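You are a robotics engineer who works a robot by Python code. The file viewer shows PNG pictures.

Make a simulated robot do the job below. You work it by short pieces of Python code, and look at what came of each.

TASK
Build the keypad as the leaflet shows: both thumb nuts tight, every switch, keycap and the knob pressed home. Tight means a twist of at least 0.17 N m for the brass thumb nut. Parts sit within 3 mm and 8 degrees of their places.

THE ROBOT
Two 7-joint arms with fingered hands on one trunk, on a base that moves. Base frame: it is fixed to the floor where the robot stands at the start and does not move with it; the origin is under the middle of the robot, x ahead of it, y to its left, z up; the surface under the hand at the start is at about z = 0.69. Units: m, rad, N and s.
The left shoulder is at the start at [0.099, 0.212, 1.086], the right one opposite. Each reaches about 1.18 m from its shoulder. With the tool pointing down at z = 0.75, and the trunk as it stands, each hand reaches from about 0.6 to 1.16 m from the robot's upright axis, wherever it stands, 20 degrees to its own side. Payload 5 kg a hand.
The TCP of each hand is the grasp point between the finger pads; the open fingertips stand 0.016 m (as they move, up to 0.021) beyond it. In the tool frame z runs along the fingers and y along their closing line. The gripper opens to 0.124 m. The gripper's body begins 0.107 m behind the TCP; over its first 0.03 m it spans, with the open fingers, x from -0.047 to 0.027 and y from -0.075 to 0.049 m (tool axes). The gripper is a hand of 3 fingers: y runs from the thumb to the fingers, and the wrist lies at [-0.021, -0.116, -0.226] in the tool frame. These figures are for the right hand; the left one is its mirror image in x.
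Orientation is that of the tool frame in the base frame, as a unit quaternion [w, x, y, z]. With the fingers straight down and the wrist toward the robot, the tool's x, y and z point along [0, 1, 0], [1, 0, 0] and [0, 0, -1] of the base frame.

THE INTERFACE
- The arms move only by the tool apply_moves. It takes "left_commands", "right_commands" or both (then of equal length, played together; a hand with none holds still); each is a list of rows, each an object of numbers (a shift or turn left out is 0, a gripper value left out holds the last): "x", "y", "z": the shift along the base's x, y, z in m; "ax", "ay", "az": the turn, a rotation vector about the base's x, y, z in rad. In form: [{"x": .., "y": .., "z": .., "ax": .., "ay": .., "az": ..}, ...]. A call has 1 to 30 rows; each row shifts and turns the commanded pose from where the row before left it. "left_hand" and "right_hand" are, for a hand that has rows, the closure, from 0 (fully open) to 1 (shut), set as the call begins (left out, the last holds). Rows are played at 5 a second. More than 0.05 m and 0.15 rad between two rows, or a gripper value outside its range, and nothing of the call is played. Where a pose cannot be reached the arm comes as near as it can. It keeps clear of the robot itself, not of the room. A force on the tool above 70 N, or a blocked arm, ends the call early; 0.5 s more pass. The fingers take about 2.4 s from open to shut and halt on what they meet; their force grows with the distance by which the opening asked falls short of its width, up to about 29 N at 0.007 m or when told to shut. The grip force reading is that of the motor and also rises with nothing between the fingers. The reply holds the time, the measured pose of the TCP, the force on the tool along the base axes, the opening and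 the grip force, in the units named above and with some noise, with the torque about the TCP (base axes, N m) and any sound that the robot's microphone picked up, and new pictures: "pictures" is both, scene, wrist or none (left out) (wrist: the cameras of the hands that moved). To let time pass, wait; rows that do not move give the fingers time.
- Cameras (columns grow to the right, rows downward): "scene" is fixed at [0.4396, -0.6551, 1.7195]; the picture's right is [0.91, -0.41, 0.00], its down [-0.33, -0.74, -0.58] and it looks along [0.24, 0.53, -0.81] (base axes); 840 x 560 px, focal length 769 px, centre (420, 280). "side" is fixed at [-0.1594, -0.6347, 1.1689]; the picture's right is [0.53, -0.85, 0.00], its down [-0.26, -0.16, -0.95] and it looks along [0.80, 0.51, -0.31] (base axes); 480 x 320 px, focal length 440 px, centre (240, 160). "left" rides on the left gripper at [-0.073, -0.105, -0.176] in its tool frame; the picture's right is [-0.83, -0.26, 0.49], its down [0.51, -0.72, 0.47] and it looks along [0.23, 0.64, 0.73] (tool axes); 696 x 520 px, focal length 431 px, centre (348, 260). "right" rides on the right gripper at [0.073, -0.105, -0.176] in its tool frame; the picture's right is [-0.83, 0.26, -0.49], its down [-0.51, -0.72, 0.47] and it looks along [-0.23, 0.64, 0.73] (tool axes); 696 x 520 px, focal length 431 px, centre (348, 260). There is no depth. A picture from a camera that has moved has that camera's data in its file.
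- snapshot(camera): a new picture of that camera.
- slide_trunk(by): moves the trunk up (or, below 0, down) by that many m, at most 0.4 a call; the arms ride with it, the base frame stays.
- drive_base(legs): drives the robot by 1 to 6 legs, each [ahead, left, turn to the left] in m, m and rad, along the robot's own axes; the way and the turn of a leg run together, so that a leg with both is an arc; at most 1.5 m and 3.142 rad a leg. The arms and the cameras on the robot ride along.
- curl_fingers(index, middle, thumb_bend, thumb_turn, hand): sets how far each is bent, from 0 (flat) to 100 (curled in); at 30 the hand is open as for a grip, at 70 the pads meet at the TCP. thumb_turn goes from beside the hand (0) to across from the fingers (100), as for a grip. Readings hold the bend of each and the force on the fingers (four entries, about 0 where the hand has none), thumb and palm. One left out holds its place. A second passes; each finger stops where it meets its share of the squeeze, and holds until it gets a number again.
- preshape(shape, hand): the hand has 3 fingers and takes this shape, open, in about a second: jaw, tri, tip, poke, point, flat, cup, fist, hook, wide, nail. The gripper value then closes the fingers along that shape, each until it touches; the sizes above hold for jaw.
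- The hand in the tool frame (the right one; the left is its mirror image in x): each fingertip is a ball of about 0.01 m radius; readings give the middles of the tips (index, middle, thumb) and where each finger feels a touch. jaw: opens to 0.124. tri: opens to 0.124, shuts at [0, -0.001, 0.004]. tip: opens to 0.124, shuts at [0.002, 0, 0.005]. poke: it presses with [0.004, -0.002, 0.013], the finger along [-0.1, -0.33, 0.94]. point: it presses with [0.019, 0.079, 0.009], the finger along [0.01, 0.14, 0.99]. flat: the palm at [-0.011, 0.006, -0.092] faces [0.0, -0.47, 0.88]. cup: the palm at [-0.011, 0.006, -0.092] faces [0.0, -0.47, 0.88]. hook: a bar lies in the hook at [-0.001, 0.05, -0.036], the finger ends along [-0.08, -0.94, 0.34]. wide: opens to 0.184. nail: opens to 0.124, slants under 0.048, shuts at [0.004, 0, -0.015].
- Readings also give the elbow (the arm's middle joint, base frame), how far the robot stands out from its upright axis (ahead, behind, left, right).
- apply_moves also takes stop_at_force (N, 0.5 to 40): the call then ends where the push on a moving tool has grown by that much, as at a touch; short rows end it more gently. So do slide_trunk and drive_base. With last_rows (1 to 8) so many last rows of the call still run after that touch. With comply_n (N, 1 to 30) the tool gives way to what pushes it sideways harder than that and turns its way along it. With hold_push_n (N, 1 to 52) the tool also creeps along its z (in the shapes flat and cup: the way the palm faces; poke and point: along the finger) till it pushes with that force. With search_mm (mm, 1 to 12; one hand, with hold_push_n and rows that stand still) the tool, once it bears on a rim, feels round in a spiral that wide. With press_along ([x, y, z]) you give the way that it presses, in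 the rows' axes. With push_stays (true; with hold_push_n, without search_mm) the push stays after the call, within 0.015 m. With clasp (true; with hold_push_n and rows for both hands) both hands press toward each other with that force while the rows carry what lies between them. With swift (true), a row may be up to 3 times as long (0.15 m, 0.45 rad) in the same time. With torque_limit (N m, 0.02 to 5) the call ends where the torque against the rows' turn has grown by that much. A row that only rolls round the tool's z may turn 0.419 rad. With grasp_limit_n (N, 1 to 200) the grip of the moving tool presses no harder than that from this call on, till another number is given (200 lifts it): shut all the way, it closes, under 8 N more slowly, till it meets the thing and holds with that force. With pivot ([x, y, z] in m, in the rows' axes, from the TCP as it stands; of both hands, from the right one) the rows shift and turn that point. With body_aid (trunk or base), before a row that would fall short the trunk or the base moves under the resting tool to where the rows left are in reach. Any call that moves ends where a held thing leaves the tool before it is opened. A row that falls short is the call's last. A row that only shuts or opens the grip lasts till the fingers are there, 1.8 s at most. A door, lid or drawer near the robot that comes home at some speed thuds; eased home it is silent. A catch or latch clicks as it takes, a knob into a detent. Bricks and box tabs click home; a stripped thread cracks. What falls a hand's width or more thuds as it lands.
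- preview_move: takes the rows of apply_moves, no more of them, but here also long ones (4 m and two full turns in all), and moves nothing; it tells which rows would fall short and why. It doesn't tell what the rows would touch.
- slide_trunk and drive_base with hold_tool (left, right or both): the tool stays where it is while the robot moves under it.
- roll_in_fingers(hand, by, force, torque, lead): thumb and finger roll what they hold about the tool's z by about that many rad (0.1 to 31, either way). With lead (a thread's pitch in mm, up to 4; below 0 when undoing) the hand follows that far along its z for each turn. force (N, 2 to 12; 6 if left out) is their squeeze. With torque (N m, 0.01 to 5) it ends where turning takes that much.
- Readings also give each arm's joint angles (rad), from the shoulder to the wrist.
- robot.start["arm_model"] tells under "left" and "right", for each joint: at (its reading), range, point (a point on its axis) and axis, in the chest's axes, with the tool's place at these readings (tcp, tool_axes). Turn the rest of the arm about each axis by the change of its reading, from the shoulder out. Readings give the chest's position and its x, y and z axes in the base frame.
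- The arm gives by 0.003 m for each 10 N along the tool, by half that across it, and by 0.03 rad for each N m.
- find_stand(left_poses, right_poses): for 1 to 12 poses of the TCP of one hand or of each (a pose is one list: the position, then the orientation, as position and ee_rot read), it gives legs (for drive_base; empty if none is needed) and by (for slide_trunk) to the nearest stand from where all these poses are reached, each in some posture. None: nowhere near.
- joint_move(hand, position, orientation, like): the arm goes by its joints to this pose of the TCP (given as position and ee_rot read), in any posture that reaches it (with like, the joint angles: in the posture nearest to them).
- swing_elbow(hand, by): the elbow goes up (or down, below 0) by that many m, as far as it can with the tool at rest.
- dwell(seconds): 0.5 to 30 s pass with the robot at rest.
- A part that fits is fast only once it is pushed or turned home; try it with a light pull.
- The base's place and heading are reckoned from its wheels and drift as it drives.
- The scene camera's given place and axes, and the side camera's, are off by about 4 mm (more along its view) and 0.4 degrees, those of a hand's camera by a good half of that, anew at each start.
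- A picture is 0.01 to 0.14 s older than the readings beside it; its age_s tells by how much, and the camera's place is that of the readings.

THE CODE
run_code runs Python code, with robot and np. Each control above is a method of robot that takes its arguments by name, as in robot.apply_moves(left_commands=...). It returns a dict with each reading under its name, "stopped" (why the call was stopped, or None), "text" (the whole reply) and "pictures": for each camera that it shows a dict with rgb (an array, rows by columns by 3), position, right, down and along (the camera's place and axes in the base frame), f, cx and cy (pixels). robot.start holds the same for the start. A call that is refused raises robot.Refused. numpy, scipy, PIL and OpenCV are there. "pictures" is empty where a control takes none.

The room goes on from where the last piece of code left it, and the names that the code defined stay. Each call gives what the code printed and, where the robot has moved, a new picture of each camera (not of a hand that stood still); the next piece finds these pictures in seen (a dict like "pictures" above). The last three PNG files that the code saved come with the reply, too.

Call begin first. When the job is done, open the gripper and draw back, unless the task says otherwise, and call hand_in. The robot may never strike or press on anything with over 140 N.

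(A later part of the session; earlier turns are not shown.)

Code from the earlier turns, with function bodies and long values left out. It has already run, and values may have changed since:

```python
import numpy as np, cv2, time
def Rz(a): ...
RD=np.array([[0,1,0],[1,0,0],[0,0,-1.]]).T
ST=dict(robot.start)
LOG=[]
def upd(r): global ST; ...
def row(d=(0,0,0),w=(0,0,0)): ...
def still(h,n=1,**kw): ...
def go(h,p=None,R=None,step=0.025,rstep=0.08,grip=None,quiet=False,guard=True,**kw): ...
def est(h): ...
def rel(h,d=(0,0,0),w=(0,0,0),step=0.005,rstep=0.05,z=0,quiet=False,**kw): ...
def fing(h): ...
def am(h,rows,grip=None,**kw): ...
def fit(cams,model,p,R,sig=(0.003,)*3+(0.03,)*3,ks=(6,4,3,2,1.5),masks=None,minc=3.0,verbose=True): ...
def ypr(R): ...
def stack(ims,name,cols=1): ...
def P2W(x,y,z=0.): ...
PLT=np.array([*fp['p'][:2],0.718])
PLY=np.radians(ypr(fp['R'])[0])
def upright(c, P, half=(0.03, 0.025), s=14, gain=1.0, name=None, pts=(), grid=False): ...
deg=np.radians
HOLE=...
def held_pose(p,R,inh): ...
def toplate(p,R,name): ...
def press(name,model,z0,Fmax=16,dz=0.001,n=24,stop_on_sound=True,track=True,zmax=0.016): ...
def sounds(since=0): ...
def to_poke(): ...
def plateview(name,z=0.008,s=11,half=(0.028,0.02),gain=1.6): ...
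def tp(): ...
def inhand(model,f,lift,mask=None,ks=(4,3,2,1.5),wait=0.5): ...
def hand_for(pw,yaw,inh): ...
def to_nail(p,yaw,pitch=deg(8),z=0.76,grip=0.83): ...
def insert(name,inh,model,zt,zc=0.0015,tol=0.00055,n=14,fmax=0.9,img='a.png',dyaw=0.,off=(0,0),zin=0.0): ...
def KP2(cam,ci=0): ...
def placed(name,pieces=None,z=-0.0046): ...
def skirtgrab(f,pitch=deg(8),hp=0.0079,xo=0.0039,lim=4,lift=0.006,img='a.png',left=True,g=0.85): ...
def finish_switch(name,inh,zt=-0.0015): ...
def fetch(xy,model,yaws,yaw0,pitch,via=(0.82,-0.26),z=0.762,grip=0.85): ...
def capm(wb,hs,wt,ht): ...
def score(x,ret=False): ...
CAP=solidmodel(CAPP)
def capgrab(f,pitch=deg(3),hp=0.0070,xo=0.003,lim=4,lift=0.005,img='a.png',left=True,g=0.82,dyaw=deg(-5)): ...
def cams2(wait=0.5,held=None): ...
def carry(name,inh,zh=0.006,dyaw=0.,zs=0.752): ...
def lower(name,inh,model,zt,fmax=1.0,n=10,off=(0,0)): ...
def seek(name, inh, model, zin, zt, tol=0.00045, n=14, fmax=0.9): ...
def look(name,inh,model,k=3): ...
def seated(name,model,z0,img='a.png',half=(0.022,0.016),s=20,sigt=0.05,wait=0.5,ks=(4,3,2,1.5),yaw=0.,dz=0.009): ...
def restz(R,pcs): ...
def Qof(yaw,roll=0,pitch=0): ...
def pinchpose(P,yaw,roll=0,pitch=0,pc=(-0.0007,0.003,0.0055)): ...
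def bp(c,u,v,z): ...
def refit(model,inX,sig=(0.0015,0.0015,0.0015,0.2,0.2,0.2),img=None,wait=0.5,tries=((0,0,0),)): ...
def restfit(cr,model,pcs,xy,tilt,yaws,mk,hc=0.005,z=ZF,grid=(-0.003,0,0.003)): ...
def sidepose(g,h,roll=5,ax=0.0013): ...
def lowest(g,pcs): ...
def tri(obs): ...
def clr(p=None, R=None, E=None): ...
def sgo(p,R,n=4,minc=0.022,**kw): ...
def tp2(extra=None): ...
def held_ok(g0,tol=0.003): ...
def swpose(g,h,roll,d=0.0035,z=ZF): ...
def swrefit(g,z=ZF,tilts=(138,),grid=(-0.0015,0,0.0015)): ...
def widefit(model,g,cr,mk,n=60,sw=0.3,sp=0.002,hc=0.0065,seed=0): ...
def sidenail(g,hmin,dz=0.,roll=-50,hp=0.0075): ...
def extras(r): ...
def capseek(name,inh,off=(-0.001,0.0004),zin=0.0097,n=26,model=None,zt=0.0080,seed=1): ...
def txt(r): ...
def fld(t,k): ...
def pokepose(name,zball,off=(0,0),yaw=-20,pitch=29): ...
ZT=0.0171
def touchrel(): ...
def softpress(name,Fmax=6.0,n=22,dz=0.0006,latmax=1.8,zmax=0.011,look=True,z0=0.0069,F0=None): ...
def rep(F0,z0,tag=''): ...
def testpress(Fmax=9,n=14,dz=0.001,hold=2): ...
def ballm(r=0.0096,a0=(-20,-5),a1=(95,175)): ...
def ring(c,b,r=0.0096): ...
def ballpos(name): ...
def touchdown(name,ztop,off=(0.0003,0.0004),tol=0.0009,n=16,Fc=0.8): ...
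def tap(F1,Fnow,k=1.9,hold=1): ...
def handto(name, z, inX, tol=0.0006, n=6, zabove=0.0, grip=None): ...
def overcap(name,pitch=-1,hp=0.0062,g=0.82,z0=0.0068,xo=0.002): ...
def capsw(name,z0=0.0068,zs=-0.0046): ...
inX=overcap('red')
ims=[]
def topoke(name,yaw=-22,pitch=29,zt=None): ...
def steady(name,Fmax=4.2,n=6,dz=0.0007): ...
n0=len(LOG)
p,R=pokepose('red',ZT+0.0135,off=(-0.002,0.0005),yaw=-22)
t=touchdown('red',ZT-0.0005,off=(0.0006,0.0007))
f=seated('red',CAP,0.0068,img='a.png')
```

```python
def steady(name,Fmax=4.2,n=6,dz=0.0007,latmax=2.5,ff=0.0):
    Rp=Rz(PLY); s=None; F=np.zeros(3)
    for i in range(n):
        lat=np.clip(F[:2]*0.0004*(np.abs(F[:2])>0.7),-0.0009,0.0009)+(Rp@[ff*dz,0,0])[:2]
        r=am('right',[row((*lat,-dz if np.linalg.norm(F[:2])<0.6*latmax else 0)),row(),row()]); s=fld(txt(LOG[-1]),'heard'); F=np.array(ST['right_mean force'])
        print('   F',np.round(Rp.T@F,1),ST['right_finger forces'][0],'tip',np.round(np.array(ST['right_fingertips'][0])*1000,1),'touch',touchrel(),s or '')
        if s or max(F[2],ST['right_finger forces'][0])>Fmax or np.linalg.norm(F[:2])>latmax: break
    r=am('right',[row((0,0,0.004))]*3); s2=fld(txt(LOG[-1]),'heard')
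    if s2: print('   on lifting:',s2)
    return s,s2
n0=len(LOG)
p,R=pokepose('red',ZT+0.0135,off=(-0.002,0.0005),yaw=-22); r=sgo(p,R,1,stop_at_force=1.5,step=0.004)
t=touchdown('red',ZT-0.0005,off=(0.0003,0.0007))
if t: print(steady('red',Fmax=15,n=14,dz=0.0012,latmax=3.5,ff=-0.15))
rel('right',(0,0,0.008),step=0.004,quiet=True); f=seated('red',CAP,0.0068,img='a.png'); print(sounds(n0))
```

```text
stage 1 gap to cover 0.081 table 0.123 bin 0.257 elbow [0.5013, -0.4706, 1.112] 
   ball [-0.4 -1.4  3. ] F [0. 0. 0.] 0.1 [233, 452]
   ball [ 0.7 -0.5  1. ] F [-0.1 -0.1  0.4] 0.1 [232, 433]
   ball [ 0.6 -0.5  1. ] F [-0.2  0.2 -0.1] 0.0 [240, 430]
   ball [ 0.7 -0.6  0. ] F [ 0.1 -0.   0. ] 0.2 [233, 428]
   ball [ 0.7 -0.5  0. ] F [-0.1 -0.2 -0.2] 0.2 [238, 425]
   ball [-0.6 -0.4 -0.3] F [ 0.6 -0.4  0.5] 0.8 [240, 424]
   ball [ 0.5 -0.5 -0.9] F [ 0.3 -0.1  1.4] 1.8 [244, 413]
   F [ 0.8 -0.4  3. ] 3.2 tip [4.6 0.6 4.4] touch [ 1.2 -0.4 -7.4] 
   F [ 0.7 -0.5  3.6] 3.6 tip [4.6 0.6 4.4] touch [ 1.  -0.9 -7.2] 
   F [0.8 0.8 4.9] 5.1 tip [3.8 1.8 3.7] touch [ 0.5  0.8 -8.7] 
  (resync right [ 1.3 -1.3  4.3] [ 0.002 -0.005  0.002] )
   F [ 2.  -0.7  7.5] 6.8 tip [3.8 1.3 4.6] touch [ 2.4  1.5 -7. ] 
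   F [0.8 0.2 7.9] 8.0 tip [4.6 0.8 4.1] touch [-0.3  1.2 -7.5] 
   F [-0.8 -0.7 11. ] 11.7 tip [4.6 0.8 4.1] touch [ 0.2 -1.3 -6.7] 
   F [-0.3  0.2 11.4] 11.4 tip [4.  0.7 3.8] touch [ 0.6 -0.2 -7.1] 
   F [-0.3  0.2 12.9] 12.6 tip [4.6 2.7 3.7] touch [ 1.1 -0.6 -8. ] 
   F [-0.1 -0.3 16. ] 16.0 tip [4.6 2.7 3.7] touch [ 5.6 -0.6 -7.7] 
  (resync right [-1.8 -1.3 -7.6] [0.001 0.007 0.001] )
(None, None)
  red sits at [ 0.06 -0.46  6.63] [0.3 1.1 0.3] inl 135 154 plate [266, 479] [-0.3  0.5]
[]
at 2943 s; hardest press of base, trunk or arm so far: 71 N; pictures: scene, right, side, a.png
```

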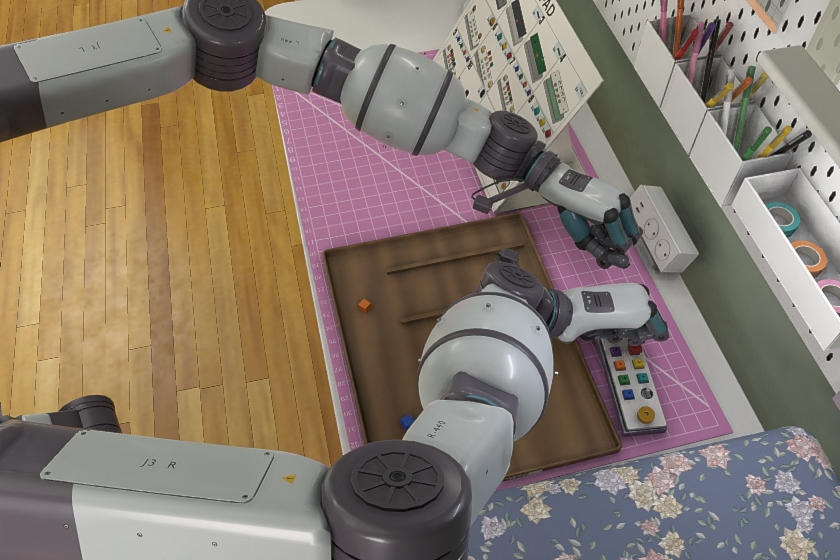

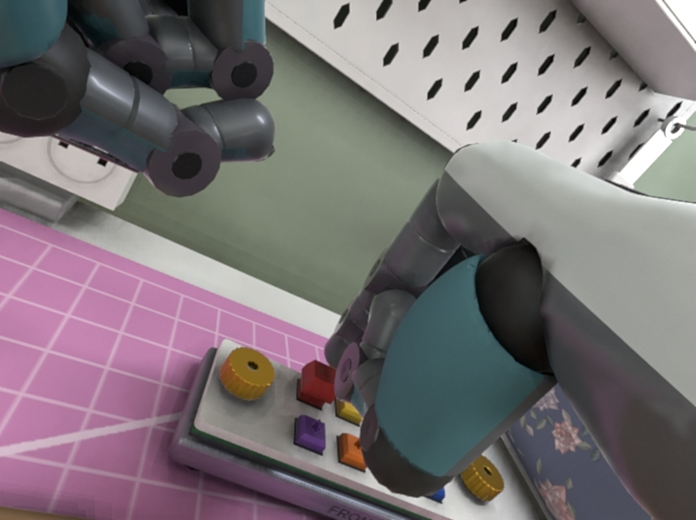

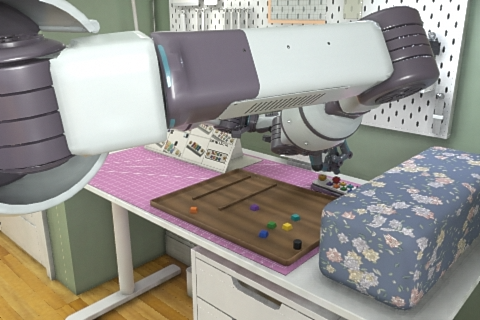

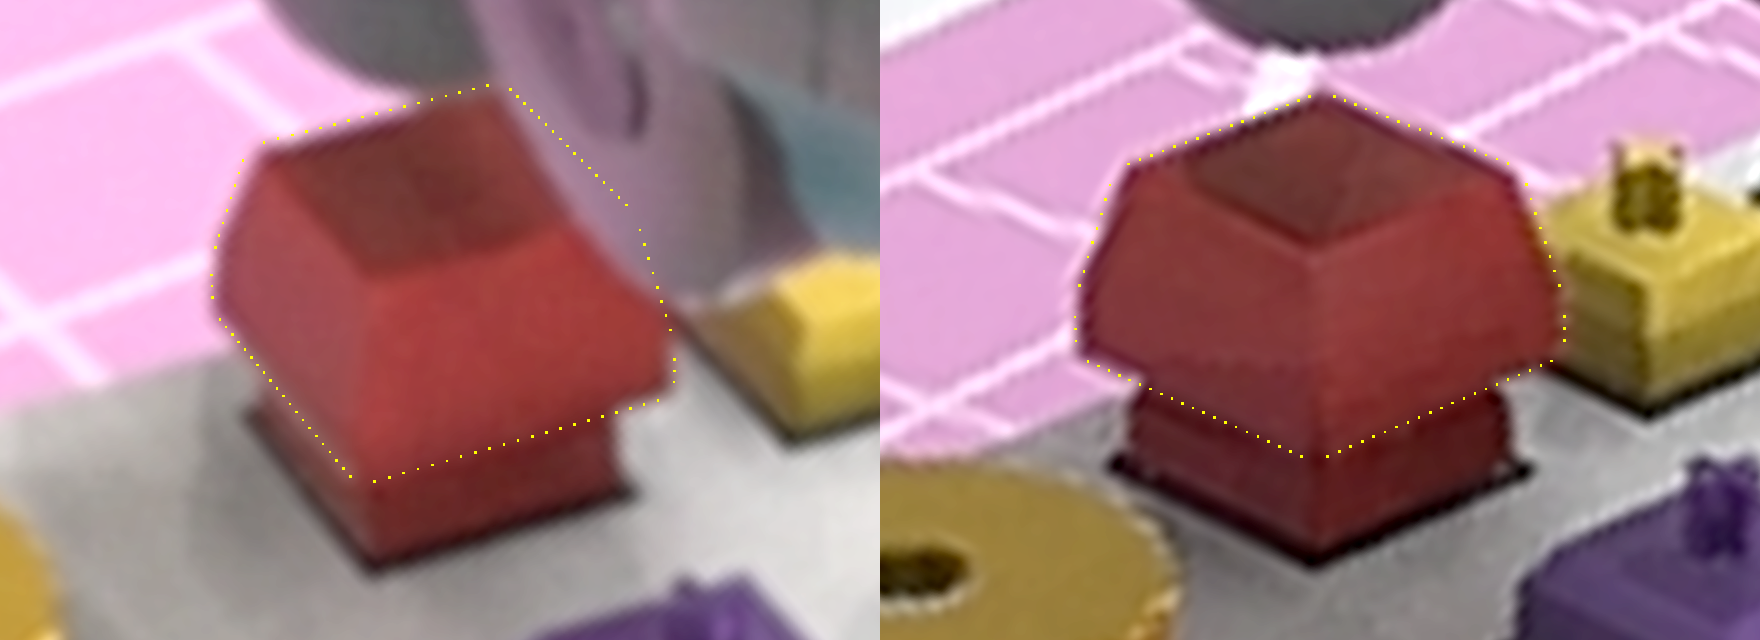

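```python
def capsw(name,z0=0.0068,yaw=0.):
    cams,masks,pt,Rt=cams2(0.5,P2W(*HOLE[name],0.007))
    f=fit(cams,CAP,P2W(*HOLE[name],z0),Rz(PLY+yaw),sig=(0.0007,0.0007,0.0015,0.06,0.06,0.08),masks=masks,ks=(3,2,1.5),verbose=False)
    print('   cap',*toplate(f['p'],f['R'],name),f['inl'],f['n'],'F',np.round(Rz(PLY).T@ST['right_mean force'],1),'Tz',ST['right_ft_torque'][2],'gap',ST['right_finger_gap'],ST['right_finger forces'][0],ST['right_finger forces'][4],'hand z %.1f yaw %.1f'%((pt[2]-PLT[2])*1000,ypr(Rz(PLY).T@Rt@RD.T)[0]),'plate',np.round(cams[1]['pf'][[0,1,5]]*1000,1))
    return upright(cams[1],P2W(*HOLE[name],0.009),(0.02,0.016),15,1.6)['im'],f
def overcap(name,pitch=-1,hp=0.0062,g=0.82,z0=0.0068,xo=0.002,yo=0.0003):
    inX=dict(p=np.array([yo,xo,0.0055-hp]),yaw=deg(4),pitch=deg(pitch))
    p,R=hand_for(P2W(*HOLE[name],z0),PLY,inX)
    if ST['right_shape']!='nail':
        rel('right',(0,0,max(0,0.772-est('right')[2])),step=0.006,quiet=True)
        sgo([p[0],p[1],0.772],R,2); upd(robot.preshape(shape='nail',hand='right')); still('right',8,grip=g)
    sgo(p+[0,0,0.014],R,1,step=0.005,stop_at_force=2,grip=g)
    if handto(name,z0+0.010,inX,n=2) and handto(name,z0+0.003,inX,n=2) and handto(name,z0,inX): return inX
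n0=len(LOG); inX=overcap('red',hp=0.0050,yo=-0.0009); ims=[]
if inX:
    ims.append(capsw('red')[0]); still('right',3,grip=0.86)
    r=still('right',8,grip=1.0,grasp_limit_n=3); ims.append(capsw('red')[0])
    am('right',[row((0,0,-0.001))]); ims.append(capsw('red')[0])
    r=still('right',6,grip=1.0,grasp_limit_n=7); ims.append(capsw('red')[0]); fing('right')
    stack(ims,'a.png',2)
print(sounds(n0))
```

```text
stage 1 gap to cover 0.123 table 0.193 bin 0.197 elbow [0.5012, -0.4666, 1.1382] 
  stage 2 gap to cover 0.144 table 0.230 bin 0.138 elbow [0.5097, -0.4545, 1.1409] 
  stage 1 gap to cover 0.121 table 0.196 bin 0.139 elbow [0.5132, -0.4491, 1.1261] 
   hand off [ 2.  -3.1  3.3] F [-0.1 -0.2  0. ] 0.1 0.1
   hand off [0.  0.7 1. ] F [ 0.1 -0.1 -0.2] 0.0 0.0
   hand off [-0.1 -0.3  7. ] F [-0.  -0.1 -0.4] 0.0 0.0
   hand off [-0.  1.  3.] F [-0.3 -0.5 -0.1] 0.1 0.1
   hand off [-0.2  0.   3.9] F [-0.5  0.2 -0.2] 0.0 0.1
   hand off [-0.3 -0.   0.5] F [-0.1  0.1  0. ] 0.0 0.0
   cap [-0.62  0.21  7.13] [0.8 0.2 0.8] 111 130 F [-0.1  0.6 -0.2] Tz 0.02 gap 0.0242 0.0 0.1 hand z 6.8 yaw -4.6 plate [-0.   0.2  5.7]
   cap [-1.19  0.4   7.19] [ 1.7 -1.3  2.1] 73 105 F [1.3 0.1 0.9] Tz 0.03 gap 0.0098 3.2 1.8 hand z 7.0 yaw -4.6 plate [-0.1  0.3  5.9]
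   cap [-0.52  0.23  6.97] [-3.2  2.3  0.8] 71 102 F [-0.3  0.   3.3] Tz -0.01 gap 0.0102 2.9 3.6 hand z 6.5 yaw -4.7 plate [-0.   0.3  6.1]
   cap [-0.55  0.53  7.26] [ 2.5 -1.5  0.7] 76 99 F [-0.2 -0.1  3.4] Tz 0.02 gap 0.009 6.0 6.9 hand z 6.9 yaw -4.6 plate [0.  0.2 5.8]
  tips [[0.0058, 0.0134, -0.0145], [-0.0133, -0.0029, -0.0707], [0.0028, -0.0166, -0.0167]] forces [6.0, 0.0, 0.0, 0.1, 6.9, 0.0] gap 0.009 gf 7.1
[]
at 2968 s; hardest press of base, trunk or arm so far: 71 N; pictures: scene, right, side, a.png
```

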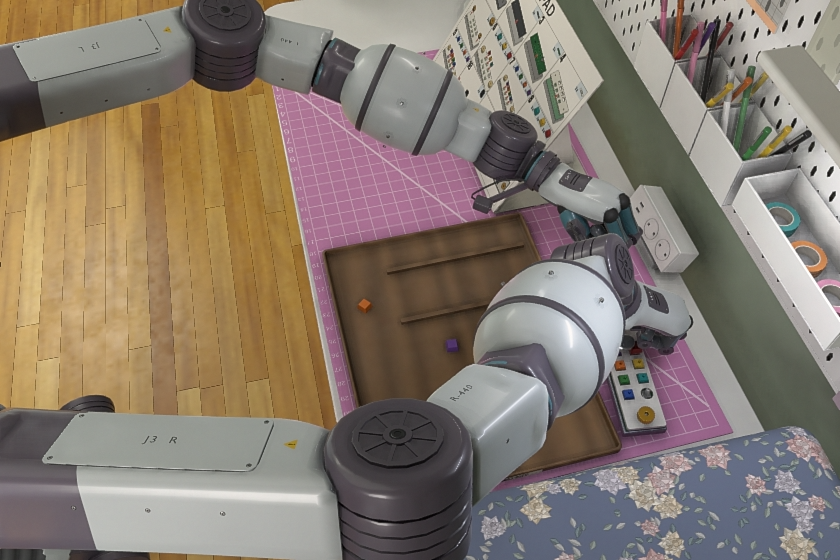

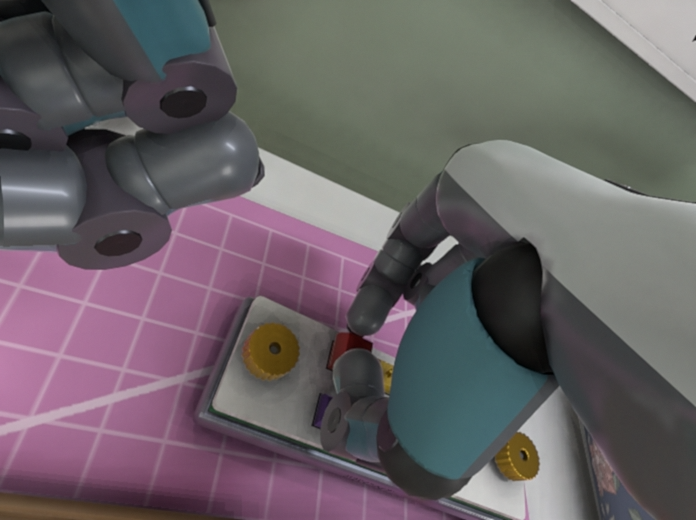

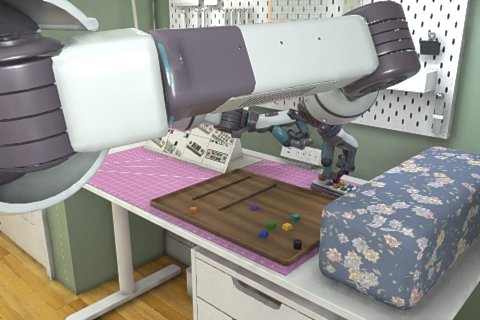

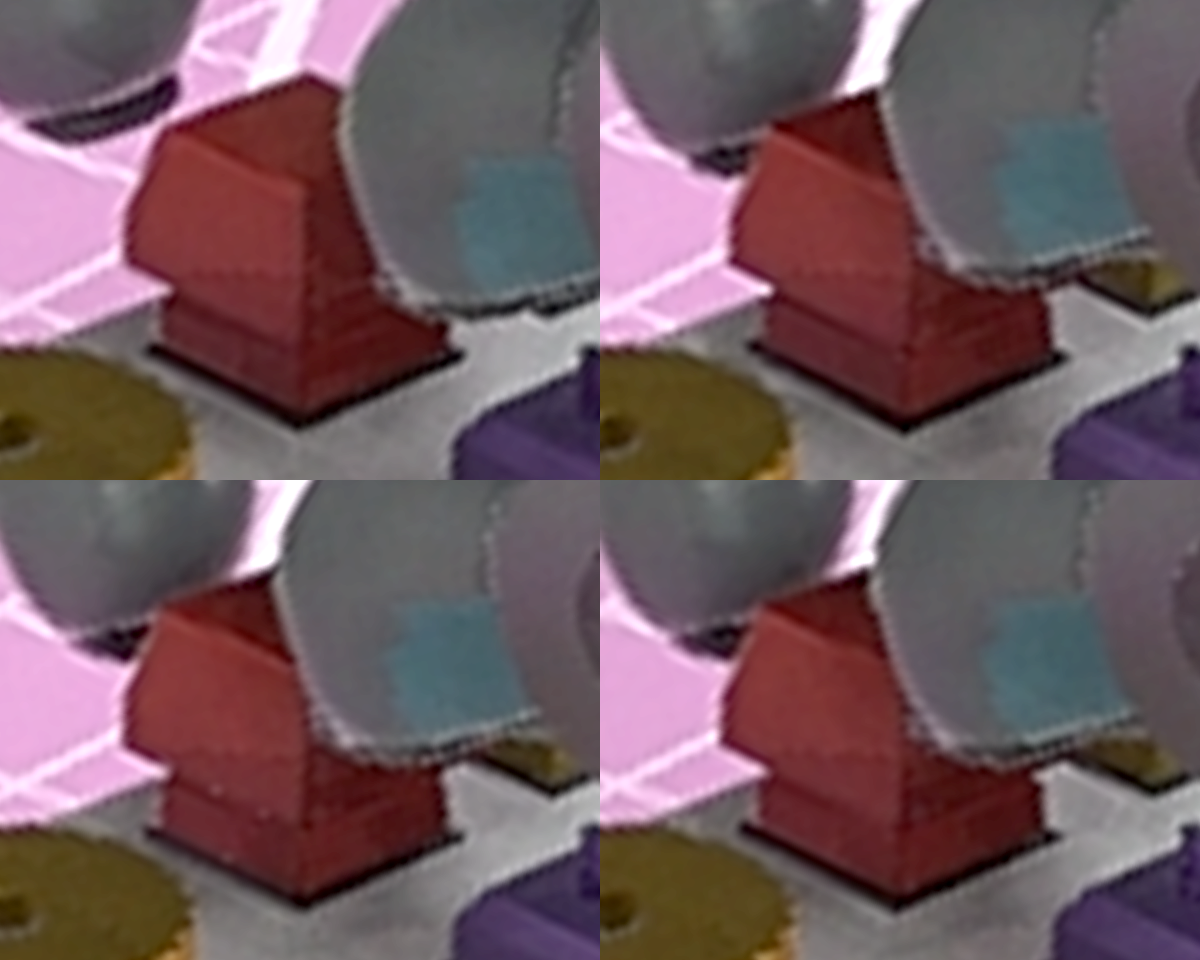

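```python
import inspect
print(robot.start.keys())
from PIL import Image
for c in ['scene','right','left']:
    r=robot.snapshot(camera=c); Image.fromarray(r['pictures'][c]['rgb']).save(f'{c}.png')
```

```text
dict_keys(['stopped', 'text', 'time_s', 'left_position', 'left_ee_rot', 'left_wrist_force', 'left_ft_torque', 'left_finger_gap', 'left_grasp_force', 'left_shape', 'left_bend', 'left_finger forces', 'left_fingertips', 'left_joint angles', 'left_elbow', 'right_position', 'right_ee_rot', 'right_wrist_force', 'right_ft_torque', 'right_finger_gap', 'right_grasp_force', 'right_shape', 'right_bend', 'right_finger forces', 'right_fingertips', 'right_joint angles', 'right_elbow', 'trunk travel left (down, up)', 'robot x, y, heading', 'stands out', 'chest position', 'chest axes', 'pictures', 'arm_model'])
at 2968 s; hardest press of base, trunk or arm so far: 71 N; pictures: scene.png, right.png, left.png
```

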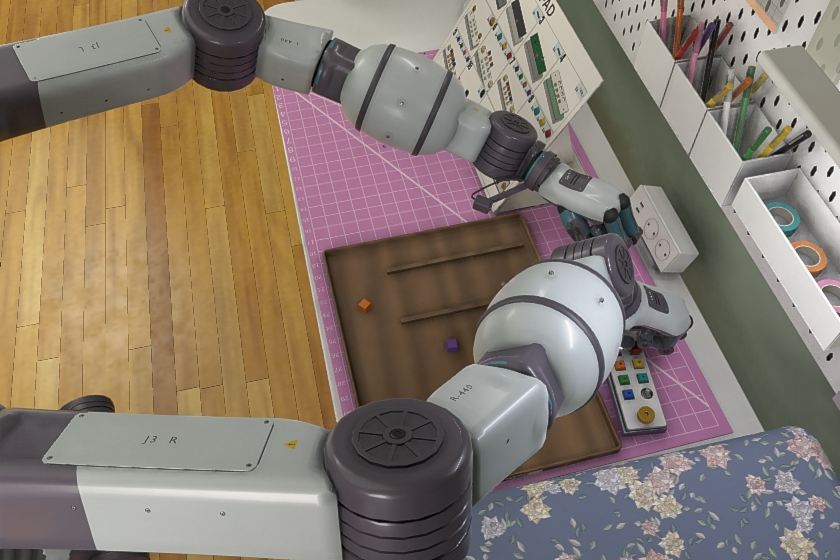

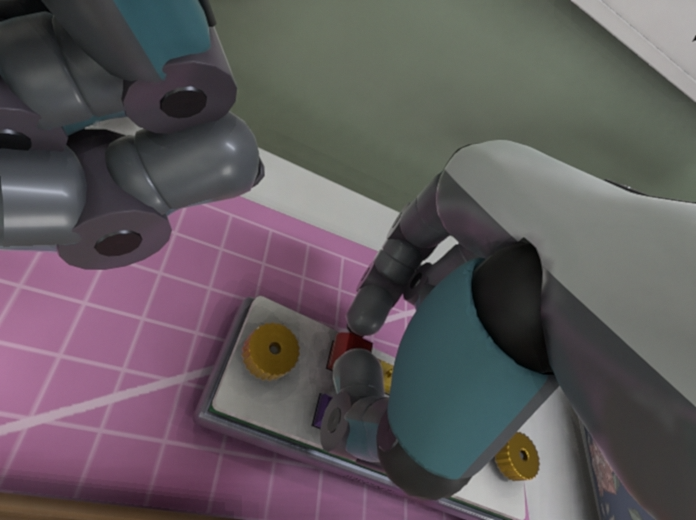

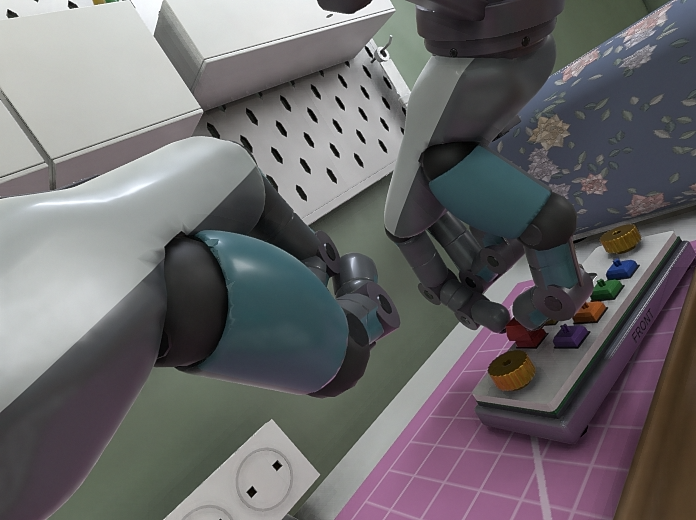

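```python
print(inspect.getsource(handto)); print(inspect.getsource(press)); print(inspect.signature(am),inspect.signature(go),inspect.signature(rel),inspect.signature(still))
n0=len(LOG); ims=[]
im,f=capsw('red'); ims.append(im)
cap0=P2W(*HOLE['red'],0.012)
def twist(a):
    w=np.array([0,0,deg(a)]); pt=est('right'); d=(Rz(deg(a))-np.eye(3))@(pt-cap0)
    r=am('right',[row(d/2,w/2)]*2); 
    if extras(r): print('   ',extras(r))
    return r
ya=0
for i in range(3):
    twist(4); im,f=capsw('red',yaw=deg(ya)); ya=ypr(Rz(PLY).T@f['R'])[0]; ims.append(im)
    if sounds(n0) or abs(ST['right_ft_torque'][2])>0.15: break
print(sounds(n0)); stack(ims,'a.png',2)
```

```text
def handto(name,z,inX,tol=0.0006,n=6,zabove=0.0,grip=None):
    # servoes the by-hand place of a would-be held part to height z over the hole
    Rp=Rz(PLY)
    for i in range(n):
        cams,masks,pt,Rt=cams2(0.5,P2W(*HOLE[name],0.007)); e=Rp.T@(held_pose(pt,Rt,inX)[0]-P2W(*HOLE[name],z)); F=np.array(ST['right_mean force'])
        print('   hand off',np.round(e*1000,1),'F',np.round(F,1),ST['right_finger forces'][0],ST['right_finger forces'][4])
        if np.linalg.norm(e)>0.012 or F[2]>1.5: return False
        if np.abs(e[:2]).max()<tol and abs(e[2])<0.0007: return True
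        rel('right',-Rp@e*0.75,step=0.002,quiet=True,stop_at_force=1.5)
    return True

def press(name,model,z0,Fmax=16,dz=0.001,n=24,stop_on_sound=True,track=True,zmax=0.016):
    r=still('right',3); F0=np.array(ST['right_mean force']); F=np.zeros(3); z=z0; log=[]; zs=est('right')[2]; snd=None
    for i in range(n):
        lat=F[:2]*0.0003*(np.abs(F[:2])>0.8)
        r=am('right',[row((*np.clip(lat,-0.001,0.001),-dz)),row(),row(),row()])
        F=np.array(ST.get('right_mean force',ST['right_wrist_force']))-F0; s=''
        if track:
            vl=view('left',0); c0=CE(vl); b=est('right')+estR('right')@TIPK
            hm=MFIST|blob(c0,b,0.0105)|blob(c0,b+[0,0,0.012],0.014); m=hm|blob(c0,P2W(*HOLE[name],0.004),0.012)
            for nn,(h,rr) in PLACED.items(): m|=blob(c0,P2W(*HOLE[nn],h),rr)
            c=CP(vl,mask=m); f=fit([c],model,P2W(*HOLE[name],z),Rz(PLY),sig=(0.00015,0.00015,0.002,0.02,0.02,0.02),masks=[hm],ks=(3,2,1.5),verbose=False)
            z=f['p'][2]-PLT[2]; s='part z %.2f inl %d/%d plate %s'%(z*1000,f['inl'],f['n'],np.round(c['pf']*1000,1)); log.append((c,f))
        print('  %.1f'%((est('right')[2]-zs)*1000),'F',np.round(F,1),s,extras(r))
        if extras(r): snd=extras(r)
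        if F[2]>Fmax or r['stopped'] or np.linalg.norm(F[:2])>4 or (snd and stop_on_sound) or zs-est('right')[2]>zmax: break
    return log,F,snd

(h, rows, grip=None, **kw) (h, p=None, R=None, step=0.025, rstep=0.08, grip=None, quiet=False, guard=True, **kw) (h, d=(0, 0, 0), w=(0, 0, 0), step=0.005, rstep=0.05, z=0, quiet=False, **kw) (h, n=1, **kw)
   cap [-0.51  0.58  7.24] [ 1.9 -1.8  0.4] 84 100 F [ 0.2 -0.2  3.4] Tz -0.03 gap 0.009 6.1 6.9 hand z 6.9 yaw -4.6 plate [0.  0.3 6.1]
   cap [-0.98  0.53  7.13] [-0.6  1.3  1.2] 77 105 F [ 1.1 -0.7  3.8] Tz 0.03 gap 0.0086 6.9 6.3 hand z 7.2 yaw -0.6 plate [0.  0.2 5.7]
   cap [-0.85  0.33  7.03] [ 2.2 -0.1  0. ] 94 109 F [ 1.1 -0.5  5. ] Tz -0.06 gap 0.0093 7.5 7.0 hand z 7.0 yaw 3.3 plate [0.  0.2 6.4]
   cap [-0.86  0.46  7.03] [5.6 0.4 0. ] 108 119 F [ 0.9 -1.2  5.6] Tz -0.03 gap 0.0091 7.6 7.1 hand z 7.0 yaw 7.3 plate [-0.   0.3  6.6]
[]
at 2972 s; hardest press of base, trunk or arm so far: 71 N; pictures: scene, right, side, a.png
```

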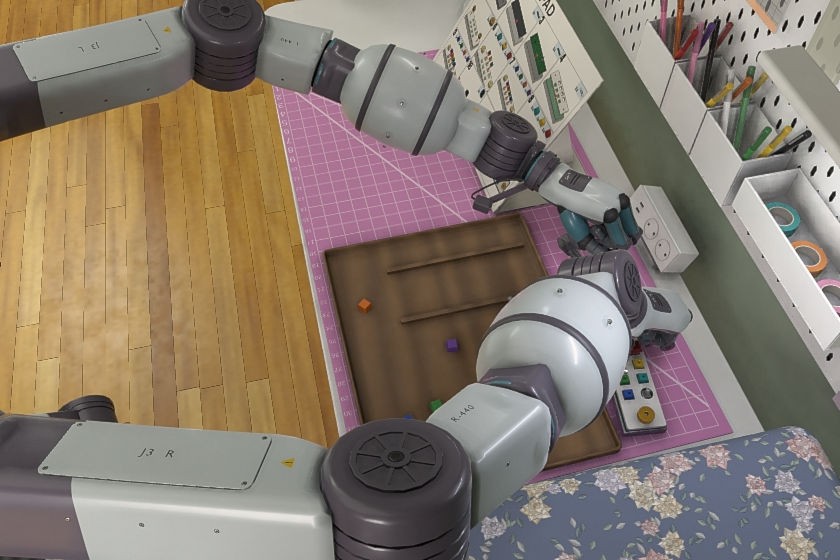

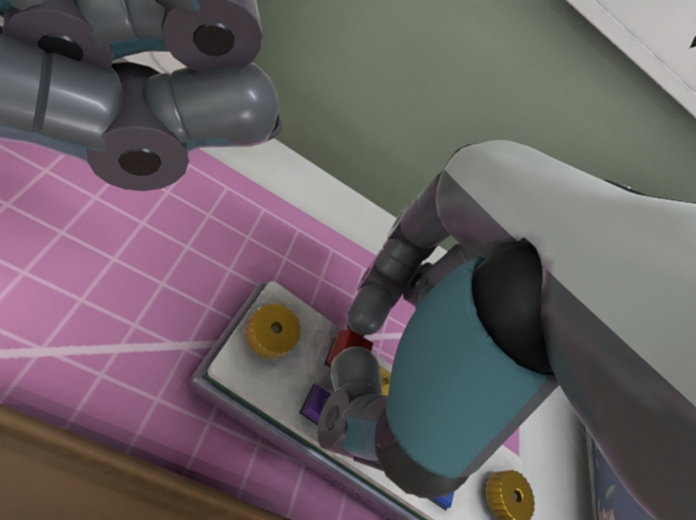

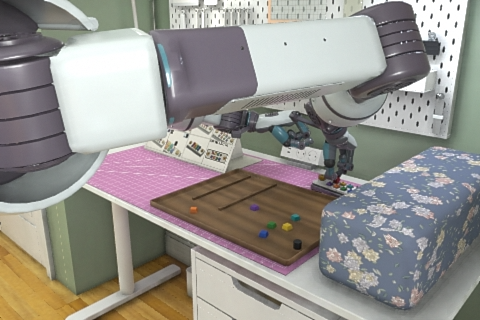

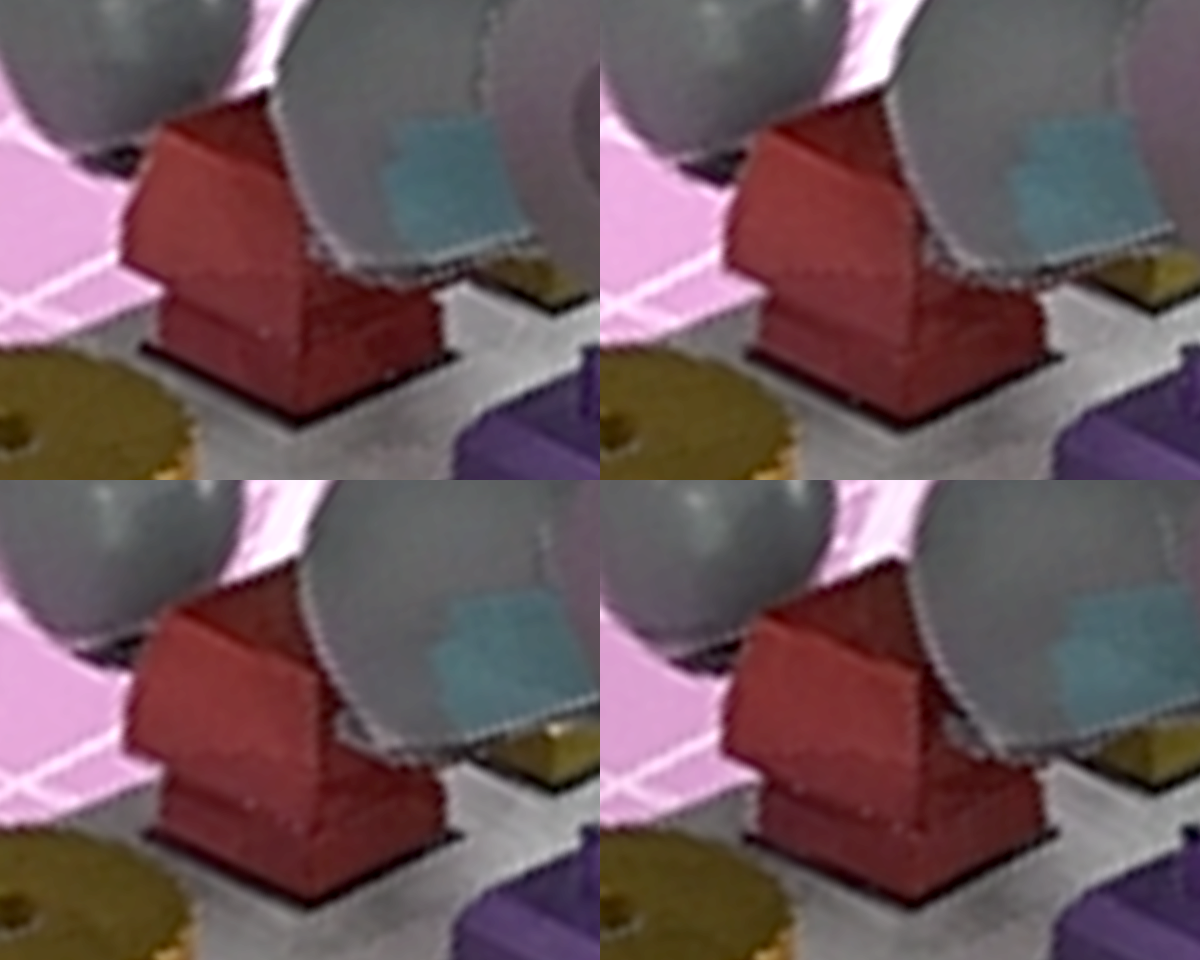

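```python
ims=[]
for i in range(4):
    twist(4); im,f=capsw('red',yaw=deg(ya)); ya=ypr(Rz(PLY).T@f['R'])[0]; ims.append(im)
    if sounds(n0) or abs(ST['right_ft_torque'][2])>0.15 or ST['right_finger_gap']<0.006: break
print(sounds(n0)); stack(ims,'a.png',2); print(clr())
```

```text
cap [-1.08  0.46  7.23] [7.  0.9 0.6] 101 116 F [ 0.5 -1.4  5. ] Tz -0.07 gap 0.0096 7.8 7.3 hand z 6.6 yaw 11.1 plate [-0.1  0.4  6.7]
   cap [-0.88  0.23  7.06] [ 9.1  1.2 -0.1] 102 126 F [0.5 0.5 4.1] Tz -0.14 gap 0.0098 7.6 7.3 hand z 6.6 yaw 15.3 plate [-0.1  0.4  6.6]
   cap [-0.67  0.16  6.97] [10.6  0.5  0.5] 96 127 F [1.2 0.3 3. ] Tz -0.11 gap 0.0097 8.0 7.4 hand z 6.8 yaw 18.8 plate [-0.1  0.4  6.8]
   cap [-0.52 -0.04  6.8 ] [11.6  0.1 -0.7] 100 125 F [1.8 1.4 3.9] Tz -0.18 gap 0.0097 9.8 7.7 hand z 7.0 yaw 22.9 plate [-0.1  0.4  7.2]
[]
(np.float64(0.089), np.float64(0.183), np.float64(0.13), array([ 0.866, -0.28 ,  0.953]))
at 2977 s; hardest press of base, trunk or arm so far: 71 N; pictures: scene, right, side, a.png
```

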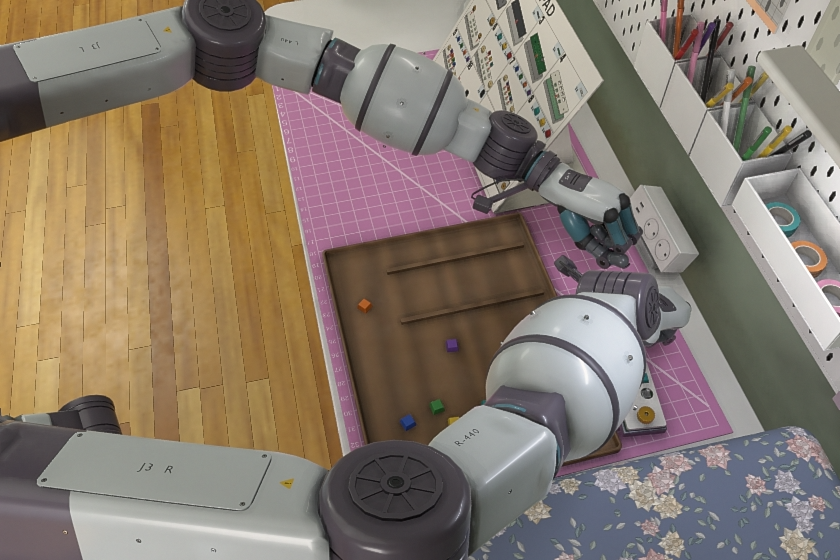

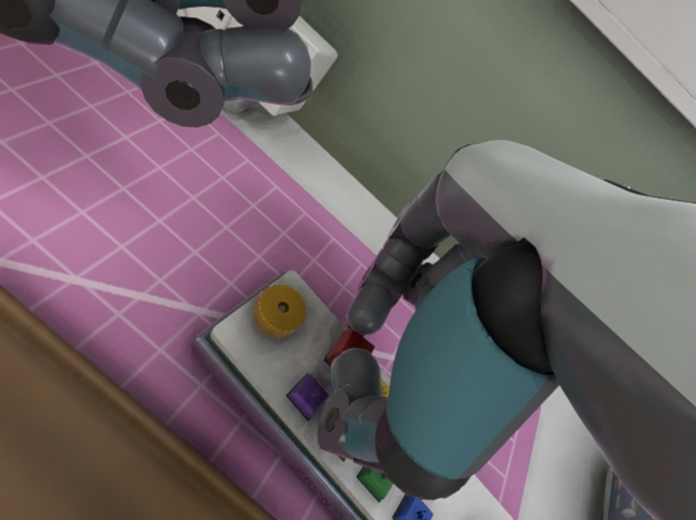

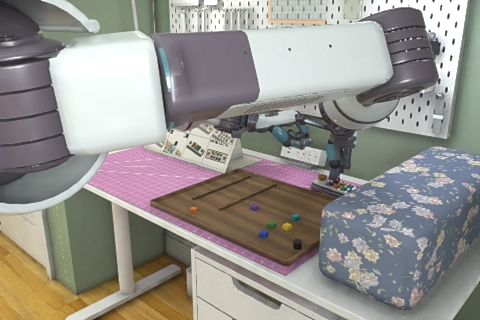

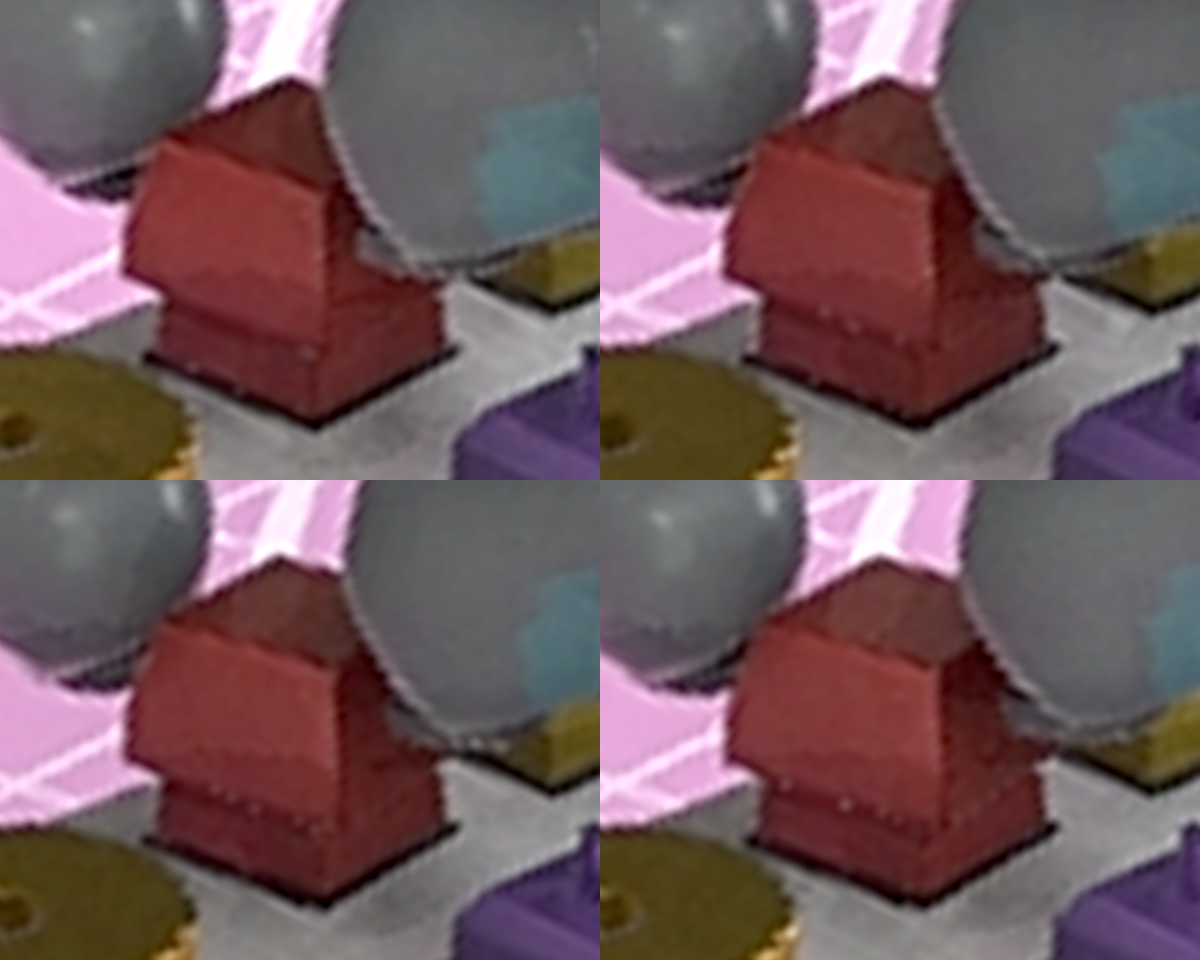

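```python
ims=[]
for i in range(3):
    twist(-4); twist(-4); im,f=capsw('red',yaw=deg(ya*0.6)); ya=ypr(Rz(PLY).T@f['R'])[0]; ims.append(im)
stack(ims,'a.png',2)
for i,r in enumerate(LOG):
    t=txt(r); h=fld(t,'heard')
    if h: print(i,h,'t',fld(t,'time_s'),'F',fld(t,'right_wrist_force'))
print(txt(LOG[-1]))
```

```text
cap [-0.88  0.14  7.25] [7.2 2.1 1.9] 90 111 F [1.3 2.2 3.5] Tz -0.11 gap 0.0096 7.7 6.4 hand z 6.8 yaw 15.2 plate [-0.2  0.4  7.4]
   cap [-0.84  0.08  7.17] [5.3 0.2 2.7] 102 123 F [0.8 0.6 4.2] Tz 0.01 gap 0.0095 8.1 7.2 hand z 7.0 yaw 7.3 plate [-0.1  0.3  6.7]
   cap [-0.86  0.84  7.42] [ 2.6 -0.8  2.9] 76 127 F [0.3 0.9 4.7] Tz -0.01 gap 0.0095 7.4 7.2 hand z 6.8 yaw -0.4 plate [-0.1  0.4  7.3]
1589 snap t 1632.4 F [0.7, -0.8, 2.6]
1604 pop t 1649.7 F [-0.2, -0.2, -0.6]
1615 snap t 1658.5 F [0.2, -0.7, 3.5]
1706 snap t 1753.7 F [0.5, 0.2, 2.5]
1851 snap t 1897.9 F [-0.4, -0.2, 3.6]
1957 snap t 1979.1 F [0.1, 0.0, 3.2]
2033 snap t 2052.2 F [-1.3, 0.3, 3.2]
2104 snap t 2120.6 F [0.0, 0.5, 2.9]
2173 snap t 2187.8 F [-0.2, 0.9, 2.8]
2287 pop t 2307.6 F [-0.3, 0.6, 2.3]
2588 snap t 2702.2 F [-0.1, -0.1, 3.4]
2688 snap, pop t 2787.4 F [-1.8, -3.2, 9.2]
time_s: 2983.4
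left_position: [1.0083, -0.1414, 0.7946]
left_ee_rot: [0.35, 0.899, 0.244, 0.095]
left_wrist_force: [-0.8, 1.0, -0.2]
left_mean force: [0.11, 0.03, -0.18]
left_ft_torque: [-0.02, 0.03, -0.01]
left_finger_gap: 0.0
left_grasp_force: 0.0
left_shape: fist
left_bend: [100.0, 100.0, 85.0, 84.0]
left_finger forces: [0.0, 0.1, 0.1, 0.0, 0.1, 0.0]
left_fingertips: [[-0.009, -0.0069, -0.0696], [0.0131, -0.0086, -0.0708], [-0.0251, 0.0207, -0.0233]]
left_joint angles: [2.066, 0.293, -1.82, 0.983, 0.368, 0.356, 1.168]
left_elbow: [0.5606, 0.3163, 1.0148]
right_position: [0.9761, -0.2485, 0.7268]
right_ee_rot: [-0.007, 0.81, 0.586, -0.005]
right_wrist_force: [0.9, 1.2, 4.2]
right_mean force: [0.59, 0.79, 4.67]
right_ft_torque: [0.0, 0.04, -0.01]
right_finger_gap: 0.0095
right_grasp_force: 6.8
right_shape: nail
right_bend: [74.0, 100.0, 50.0, 100.0]
right_finger forces: [7.4, 0.1, 0.0, 0.0, 7.2, 0.1]
right_fingertips: [[0.0061, 0.0141, -0.0148], [-0.0133, -0.0029, -0.0707], [0.0009, -0.017, -0.0175]]
right_touch: [[0.0, 0.0059, -0.0075], -, [-0.004, -0.0099, -0.0054]]
right_joint angles: [2.32, 0.59, -2.086, 1.302, 1.136, -0.892, 1.314]
right_elbow: [0.5107, -0.452, 1.1174]
trunk travel left (down, up): [-0.274, 0.289]
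robot x, y, heading: [0.001, -0.0001, 0.003]
stands out: [1.045, 0.297, 0.408, 0.547]
chest position: [0.0815, 0.0004, 1.0987]
chest axes: [[0.808, 0.0012, -0.5892], [-0.0016, 1.0, -0.0002], [0.5892, 0.0011, 0.808]]
hardest press of base, trunk or arm so far: 71 N
stops so far: 1
at 2983 s; hardest press of base, trunk or arm so far: 71 N; pictures: scene, right, side, a.png
```

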